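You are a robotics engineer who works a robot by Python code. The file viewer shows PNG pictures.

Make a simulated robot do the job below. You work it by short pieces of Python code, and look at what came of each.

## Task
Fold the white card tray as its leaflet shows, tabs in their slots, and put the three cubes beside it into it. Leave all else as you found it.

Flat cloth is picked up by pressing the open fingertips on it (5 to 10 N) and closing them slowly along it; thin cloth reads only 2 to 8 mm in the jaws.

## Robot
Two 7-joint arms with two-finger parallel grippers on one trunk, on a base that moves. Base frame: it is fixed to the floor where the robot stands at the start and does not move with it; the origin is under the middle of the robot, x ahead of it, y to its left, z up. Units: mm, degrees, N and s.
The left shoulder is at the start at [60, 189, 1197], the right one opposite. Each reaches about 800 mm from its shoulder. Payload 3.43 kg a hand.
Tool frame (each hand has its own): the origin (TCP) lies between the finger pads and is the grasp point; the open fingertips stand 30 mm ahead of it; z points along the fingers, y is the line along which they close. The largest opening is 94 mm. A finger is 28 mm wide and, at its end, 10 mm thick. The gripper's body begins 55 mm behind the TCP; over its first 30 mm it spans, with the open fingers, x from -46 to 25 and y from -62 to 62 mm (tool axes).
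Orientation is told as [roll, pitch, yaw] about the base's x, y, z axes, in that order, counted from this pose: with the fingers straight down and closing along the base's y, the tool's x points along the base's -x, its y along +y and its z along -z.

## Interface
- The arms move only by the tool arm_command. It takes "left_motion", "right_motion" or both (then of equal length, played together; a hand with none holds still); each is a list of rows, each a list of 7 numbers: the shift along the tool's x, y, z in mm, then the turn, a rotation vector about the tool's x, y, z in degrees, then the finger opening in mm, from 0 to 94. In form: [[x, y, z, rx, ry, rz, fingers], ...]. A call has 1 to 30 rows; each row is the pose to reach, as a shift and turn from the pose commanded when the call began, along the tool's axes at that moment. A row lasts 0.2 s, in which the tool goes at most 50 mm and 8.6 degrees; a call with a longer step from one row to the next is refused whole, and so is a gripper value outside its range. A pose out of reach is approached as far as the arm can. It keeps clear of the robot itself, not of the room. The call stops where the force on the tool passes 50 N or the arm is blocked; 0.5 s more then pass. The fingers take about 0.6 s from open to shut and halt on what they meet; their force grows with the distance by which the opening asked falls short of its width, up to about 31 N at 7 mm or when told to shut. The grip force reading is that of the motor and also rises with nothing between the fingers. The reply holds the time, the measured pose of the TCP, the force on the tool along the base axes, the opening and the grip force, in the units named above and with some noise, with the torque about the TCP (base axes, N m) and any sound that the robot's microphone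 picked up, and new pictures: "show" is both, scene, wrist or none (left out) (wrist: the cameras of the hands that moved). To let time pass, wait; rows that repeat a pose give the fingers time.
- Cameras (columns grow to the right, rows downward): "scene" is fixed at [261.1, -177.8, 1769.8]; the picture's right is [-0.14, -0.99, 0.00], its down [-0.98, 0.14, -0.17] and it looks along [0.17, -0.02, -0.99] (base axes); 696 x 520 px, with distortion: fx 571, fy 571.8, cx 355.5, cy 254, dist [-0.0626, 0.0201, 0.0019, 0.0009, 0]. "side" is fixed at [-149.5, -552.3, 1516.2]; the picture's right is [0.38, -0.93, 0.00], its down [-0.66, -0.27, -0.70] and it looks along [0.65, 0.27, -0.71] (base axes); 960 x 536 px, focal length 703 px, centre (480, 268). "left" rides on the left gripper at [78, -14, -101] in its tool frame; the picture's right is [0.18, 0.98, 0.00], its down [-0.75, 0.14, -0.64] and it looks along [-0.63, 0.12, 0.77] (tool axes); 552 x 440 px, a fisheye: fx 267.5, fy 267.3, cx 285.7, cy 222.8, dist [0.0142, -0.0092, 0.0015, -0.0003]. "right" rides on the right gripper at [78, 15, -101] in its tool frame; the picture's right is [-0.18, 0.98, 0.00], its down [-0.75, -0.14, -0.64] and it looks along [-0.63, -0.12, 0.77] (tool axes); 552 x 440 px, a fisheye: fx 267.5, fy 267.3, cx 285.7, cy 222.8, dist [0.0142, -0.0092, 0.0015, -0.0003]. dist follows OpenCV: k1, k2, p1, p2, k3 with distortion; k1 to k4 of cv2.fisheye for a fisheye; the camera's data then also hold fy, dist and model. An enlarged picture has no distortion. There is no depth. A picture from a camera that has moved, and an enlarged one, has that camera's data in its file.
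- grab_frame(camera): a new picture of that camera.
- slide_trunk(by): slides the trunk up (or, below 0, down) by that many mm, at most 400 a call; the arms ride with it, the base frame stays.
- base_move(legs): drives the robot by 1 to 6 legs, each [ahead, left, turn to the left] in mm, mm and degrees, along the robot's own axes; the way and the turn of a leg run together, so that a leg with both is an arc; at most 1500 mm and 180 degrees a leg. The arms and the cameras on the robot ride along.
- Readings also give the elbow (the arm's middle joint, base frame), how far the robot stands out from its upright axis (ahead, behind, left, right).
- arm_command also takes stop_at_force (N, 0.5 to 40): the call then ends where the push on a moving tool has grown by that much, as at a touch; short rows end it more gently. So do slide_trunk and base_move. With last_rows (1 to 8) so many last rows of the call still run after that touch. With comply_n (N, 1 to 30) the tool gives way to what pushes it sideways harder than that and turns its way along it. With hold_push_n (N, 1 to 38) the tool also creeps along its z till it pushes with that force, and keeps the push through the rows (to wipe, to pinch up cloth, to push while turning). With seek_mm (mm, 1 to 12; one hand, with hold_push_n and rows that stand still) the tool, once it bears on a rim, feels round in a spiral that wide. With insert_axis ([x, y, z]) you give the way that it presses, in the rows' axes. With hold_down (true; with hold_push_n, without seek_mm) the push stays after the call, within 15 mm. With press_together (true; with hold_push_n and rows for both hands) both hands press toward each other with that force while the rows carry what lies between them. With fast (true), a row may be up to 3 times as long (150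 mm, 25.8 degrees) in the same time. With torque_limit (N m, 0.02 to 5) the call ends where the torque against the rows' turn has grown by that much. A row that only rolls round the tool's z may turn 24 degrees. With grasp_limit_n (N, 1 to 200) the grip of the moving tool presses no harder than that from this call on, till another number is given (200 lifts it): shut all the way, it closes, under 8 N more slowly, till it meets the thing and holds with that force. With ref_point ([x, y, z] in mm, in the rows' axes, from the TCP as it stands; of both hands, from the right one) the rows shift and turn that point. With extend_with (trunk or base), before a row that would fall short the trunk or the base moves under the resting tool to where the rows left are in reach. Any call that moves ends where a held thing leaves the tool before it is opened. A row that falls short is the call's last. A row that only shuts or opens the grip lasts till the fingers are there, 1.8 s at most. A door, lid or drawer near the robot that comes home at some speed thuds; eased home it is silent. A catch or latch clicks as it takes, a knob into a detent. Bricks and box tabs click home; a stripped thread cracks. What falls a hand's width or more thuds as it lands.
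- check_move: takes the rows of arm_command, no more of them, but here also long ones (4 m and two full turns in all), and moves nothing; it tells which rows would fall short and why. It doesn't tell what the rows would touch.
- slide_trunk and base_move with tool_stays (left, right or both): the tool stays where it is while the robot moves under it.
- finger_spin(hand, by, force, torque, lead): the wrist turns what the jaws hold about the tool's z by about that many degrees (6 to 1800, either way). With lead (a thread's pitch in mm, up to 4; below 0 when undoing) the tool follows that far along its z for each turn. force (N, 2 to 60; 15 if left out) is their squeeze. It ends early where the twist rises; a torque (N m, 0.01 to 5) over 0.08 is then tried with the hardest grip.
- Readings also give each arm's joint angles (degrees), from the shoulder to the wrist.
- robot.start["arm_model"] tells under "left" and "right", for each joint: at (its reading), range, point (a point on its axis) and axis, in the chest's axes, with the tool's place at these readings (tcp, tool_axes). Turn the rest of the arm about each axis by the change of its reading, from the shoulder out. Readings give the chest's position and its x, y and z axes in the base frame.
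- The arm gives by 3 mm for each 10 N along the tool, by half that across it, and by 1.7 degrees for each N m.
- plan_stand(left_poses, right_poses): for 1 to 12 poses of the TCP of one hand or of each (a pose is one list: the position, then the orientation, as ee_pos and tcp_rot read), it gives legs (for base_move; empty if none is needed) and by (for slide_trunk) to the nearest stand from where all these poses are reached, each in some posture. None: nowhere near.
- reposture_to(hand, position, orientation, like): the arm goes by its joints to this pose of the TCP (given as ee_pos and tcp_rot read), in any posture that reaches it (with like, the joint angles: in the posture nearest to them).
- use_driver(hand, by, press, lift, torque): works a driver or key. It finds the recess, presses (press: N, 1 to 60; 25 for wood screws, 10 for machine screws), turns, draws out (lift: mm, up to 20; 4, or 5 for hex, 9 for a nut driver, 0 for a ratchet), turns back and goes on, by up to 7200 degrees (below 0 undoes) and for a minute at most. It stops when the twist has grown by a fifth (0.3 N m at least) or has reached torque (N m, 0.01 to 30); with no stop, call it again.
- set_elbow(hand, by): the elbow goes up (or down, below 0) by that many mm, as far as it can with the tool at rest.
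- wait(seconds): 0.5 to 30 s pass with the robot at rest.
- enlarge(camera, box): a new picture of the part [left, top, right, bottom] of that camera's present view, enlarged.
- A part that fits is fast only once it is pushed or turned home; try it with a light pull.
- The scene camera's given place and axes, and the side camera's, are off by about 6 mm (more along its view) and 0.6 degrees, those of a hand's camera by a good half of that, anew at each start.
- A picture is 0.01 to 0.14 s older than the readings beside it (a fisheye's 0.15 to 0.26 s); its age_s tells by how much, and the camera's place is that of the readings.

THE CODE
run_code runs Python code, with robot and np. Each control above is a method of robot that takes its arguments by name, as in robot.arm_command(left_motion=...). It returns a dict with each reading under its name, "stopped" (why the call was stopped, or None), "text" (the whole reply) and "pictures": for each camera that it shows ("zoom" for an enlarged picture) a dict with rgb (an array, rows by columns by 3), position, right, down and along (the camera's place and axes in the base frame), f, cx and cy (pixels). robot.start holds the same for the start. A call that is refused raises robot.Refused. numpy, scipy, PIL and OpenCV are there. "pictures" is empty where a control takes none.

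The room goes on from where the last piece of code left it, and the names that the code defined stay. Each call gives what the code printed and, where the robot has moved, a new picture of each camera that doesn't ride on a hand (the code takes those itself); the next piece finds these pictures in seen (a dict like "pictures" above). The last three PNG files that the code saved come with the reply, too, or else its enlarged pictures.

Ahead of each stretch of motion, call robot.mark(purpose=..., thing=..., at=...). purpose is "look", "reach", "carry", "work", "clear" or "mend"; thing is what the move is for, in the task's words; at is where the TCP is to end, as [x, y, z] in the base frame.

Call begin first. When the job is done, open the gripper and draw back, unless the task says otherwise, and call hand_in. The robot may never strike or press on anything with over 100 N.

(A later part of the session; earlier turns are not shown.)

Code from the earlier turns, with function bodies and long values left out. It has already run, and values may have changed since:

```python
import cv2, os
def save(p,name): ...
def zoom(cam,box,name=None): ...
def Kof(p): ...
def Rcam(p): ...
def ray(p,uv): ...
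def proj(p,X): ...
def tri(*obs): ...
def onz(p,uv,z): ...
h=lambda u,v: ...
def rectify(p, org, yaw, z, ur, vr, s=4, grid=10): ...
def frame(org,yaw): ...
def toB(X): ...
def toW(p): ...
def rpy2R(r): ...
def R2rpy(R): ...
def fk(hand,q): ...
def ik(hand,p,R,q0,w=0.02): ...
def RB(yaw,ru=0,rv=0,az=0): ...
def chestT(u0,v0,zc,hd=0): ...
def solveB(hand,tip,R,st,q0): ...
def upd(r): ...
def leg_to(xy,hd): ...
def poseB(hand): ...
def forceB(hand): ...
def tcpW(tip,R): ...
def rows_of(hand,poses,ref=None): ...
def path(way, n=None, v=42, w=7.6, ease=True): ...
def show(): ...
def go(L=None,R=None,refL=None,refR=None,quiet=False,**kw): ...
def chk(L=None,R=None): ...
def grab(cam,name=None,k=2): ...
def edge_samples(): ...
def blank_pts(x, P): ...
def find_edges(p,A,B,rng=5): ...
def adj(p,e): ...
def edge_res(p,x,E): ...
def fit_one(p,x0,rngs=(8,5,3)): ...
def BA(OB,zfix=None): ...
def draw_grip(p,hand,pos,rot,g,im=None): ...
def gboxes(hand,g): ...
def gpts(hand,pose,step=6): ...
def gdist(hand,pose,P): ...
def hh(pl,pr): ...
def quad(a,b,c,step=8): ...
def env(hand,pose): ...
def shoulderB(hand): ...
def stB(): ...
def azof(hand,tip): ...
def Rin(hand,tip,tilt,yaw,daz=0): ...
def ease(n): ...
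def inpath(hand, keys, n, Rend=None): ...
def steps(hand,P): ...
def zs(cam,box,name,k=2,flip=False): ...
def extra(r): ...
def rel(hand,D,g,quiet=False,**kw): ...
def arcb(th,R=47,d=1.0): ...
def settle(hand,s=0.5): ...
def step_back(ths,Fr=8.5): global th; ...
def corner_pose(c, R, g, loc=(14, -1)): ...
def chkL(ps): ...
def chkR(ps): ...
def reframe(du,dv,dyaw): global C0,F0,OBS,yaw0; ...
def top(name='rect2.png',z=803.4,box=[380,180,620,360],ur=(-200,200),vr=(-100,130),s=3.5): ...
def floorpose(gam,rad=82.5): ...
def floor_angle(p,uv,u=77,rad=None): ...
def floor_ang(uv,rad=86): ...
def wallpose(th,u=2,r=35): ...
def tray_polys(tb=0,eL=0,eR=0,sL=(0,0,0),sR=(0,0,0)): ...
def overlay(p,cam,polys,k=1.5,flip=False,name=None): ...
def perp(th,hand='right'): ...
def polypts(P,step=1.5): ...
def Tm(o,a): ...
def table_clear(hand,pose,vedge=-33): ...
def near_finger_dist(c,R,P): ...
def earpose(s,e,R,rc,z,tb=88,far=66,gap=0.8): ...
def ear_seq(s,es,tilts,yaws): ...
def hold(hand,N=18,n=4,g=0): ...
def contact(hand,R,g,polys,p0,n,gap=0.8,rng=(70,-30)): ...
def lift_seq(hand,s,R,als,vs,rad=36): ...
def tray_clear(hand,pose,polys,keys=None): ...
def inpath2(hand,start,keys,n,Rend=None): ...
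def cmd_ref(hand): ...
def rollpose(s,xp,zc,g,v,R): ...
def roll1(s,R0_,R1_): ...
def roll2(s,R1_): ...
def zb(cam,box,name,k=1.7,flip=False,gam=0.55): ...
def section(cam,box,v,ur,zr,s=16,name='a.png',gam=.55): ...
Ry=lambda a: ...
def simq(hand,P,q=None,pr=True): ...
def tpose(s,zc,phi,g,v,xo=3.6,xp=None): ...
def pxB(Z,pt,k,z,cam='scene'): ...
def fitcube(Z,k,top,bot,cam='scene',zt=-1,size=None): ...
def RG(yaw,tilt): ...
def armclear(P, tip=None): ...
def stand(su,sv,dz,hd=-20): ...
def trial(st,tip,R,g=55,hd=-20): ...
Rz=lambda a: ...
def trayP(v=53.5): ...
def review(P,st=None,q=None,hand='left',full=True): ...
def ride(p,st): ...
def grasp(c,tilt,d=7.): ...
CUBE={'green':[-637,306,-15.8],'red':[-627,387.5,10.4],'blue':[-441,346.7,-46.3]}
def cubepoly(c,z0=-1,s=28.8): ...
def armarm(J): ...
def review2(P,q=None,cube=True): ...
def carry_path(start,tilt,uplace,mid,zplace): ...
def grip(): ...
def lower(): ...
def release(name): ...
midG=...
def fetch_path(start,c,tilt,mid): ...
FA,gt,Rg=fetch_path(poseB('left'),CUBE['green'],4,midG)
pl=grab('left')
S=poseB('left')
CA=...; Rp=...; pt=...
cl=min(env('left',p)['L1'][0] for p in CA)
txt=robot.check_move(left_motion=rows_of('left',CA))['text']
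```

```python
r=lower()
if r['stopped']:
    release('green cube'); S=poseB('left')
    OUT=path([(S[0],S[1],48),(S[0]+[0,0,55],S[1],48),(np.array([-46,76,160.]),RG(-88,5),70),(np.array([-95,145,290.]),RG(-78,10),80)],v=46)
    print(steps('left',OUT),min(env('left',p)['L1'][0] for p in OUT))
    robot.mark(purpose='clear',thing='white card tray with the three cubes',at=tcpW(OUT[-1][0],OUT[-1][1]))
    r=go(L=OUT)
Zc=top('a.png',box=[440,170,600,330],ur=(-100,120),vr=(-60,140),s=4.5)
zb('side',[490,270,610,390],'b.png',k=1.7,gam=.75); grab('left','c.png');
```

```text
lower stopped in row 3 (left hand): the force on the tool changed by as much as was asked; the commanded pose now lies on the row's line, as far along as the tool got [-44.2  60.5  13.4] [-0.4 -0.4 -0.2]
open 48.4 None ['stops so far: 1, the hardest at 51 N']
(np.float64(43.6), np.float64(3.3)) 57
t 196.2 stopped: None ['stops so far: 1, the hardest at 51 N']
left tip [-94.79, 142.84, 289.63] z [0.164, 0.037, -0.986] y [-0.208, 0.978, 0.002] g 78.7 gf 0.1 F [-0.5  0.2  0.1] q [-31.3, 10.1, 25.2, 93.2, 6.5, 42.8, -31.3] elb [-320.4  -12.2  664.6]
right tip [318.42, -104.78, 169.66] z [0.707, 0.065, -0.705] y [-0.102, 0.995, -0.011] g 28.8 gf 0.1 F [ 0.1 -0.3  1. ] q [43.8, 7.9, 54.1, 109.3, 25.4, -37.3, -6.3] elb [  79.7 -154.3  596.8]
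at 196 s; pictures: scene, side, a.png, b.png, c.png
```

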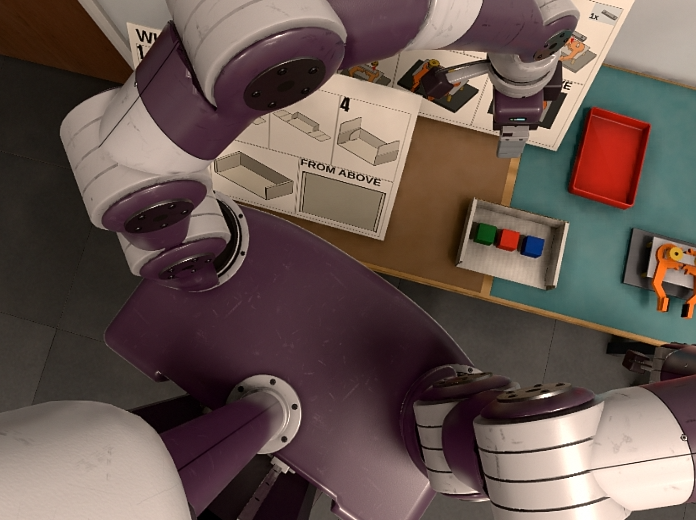

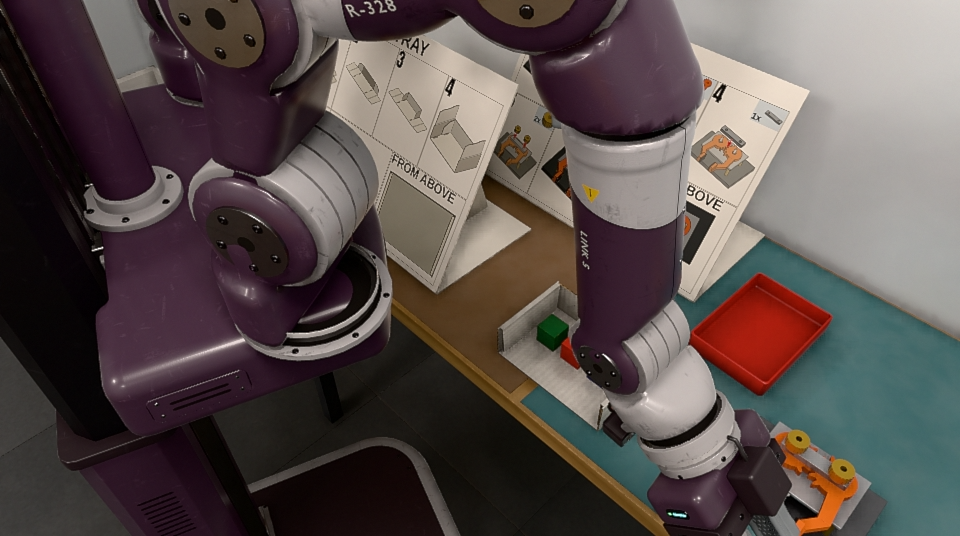

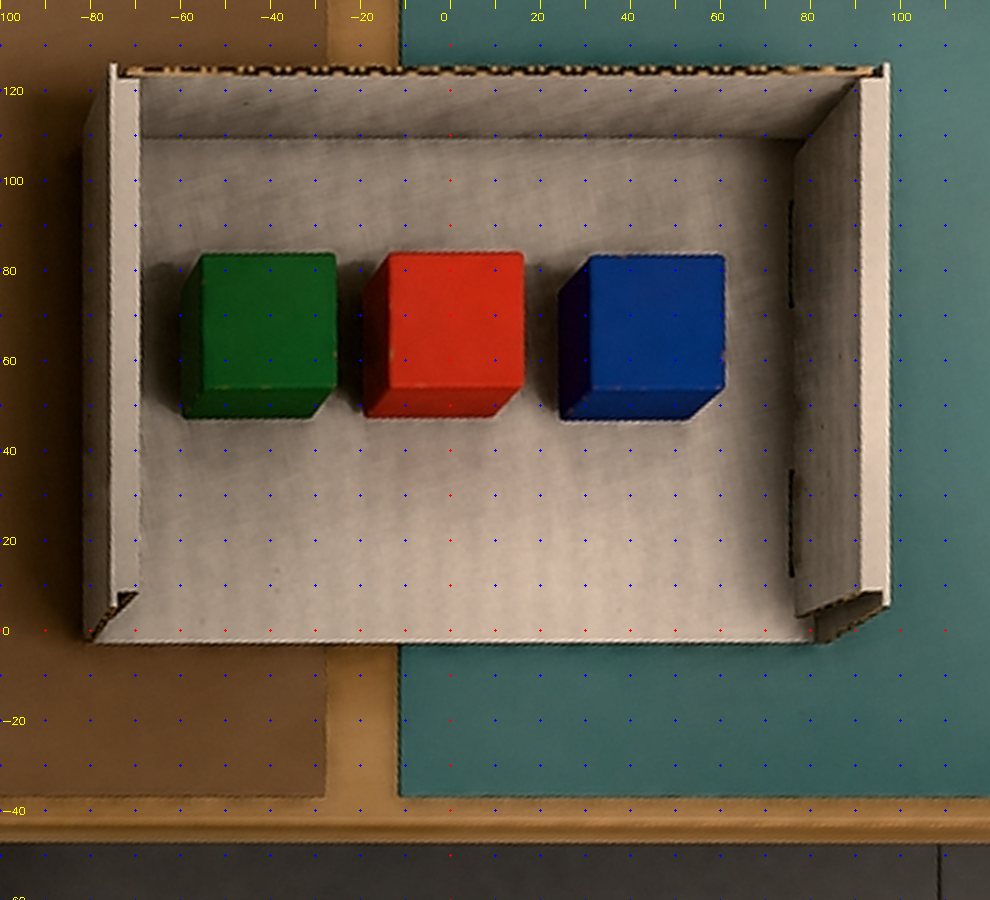

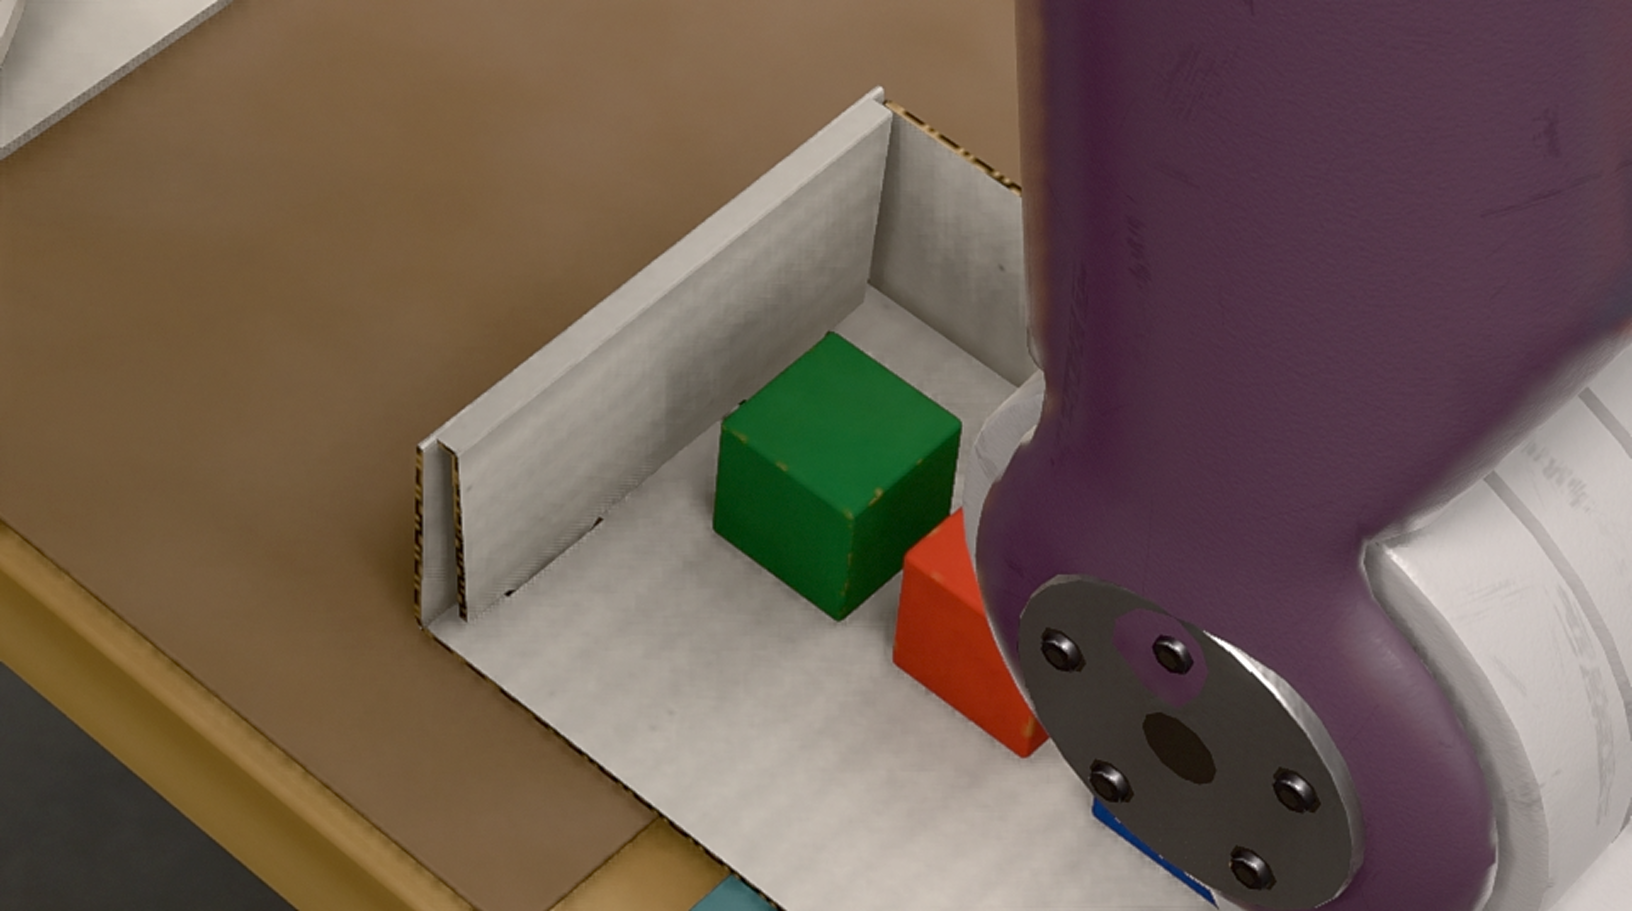

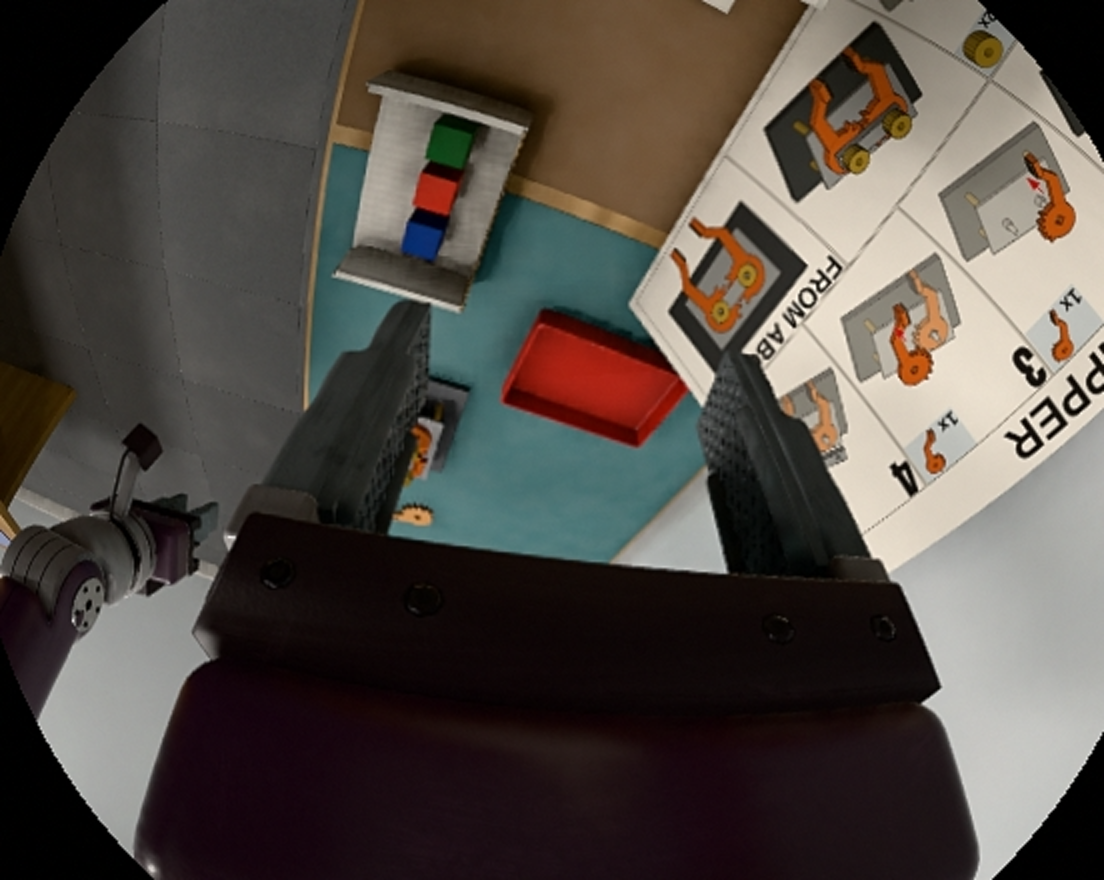

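```python
sc=grab('scene'); a=robot.start['pictures']['scene']['rgb'].astype(float); b=sc['rgb'].astype(float)
save(cv2.resize(((a+b)/2).astype(np.uint8)[:360,100:],None,fx=2,fy=2,interpolation=cv2.INTER_CUBIC),'a.png')
zb('scene',[515,210,595,300],'b.png',k=1.6,gam=.7);
```

```text
at 196 s; pictures: a.png, b.png
```

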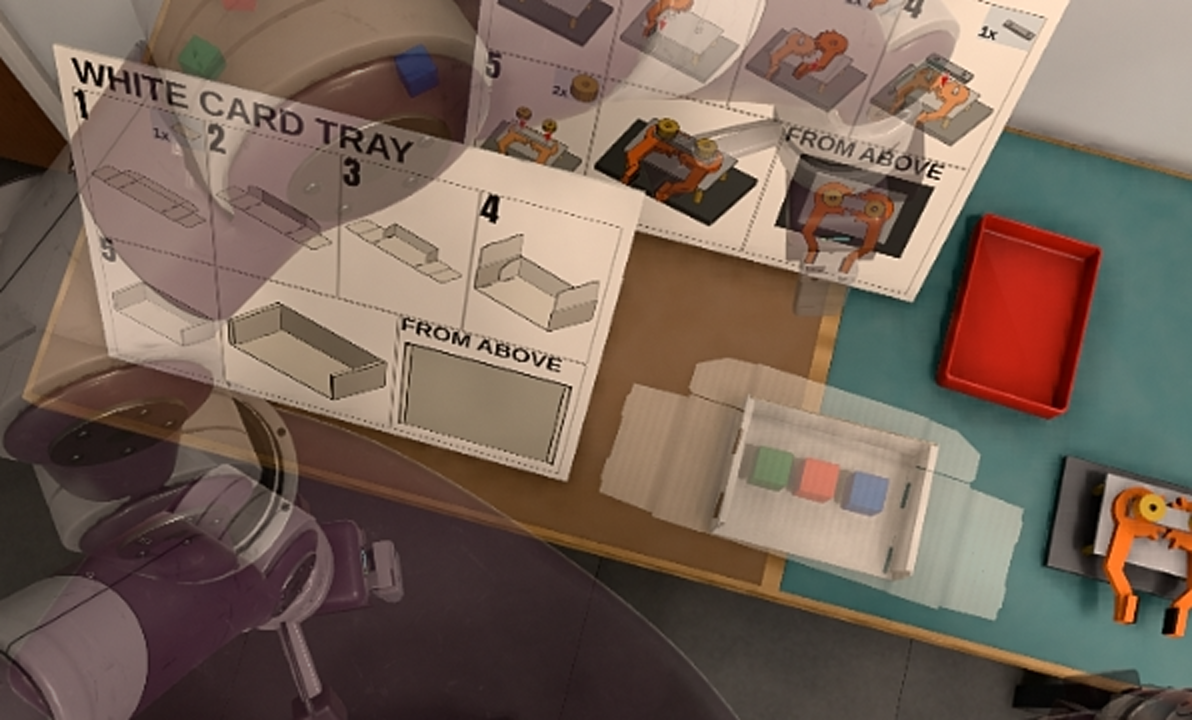

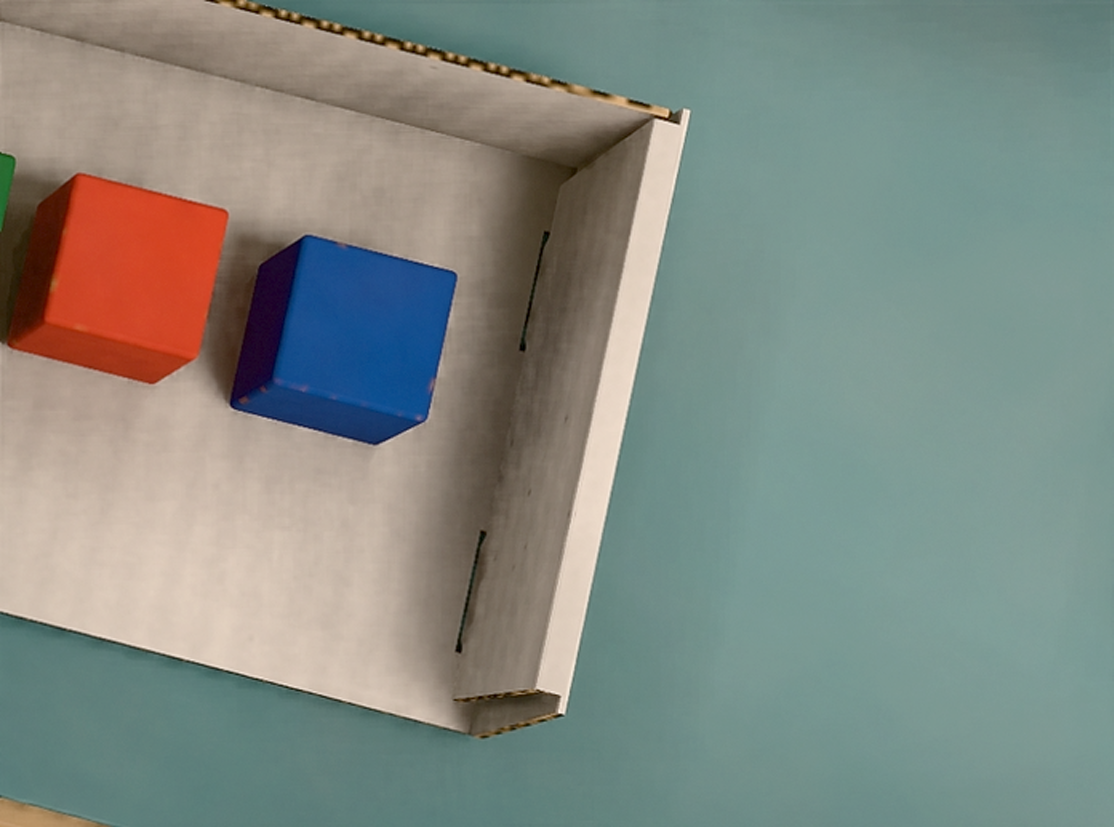

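Request:
hand_in()

```text
Handed in.
```

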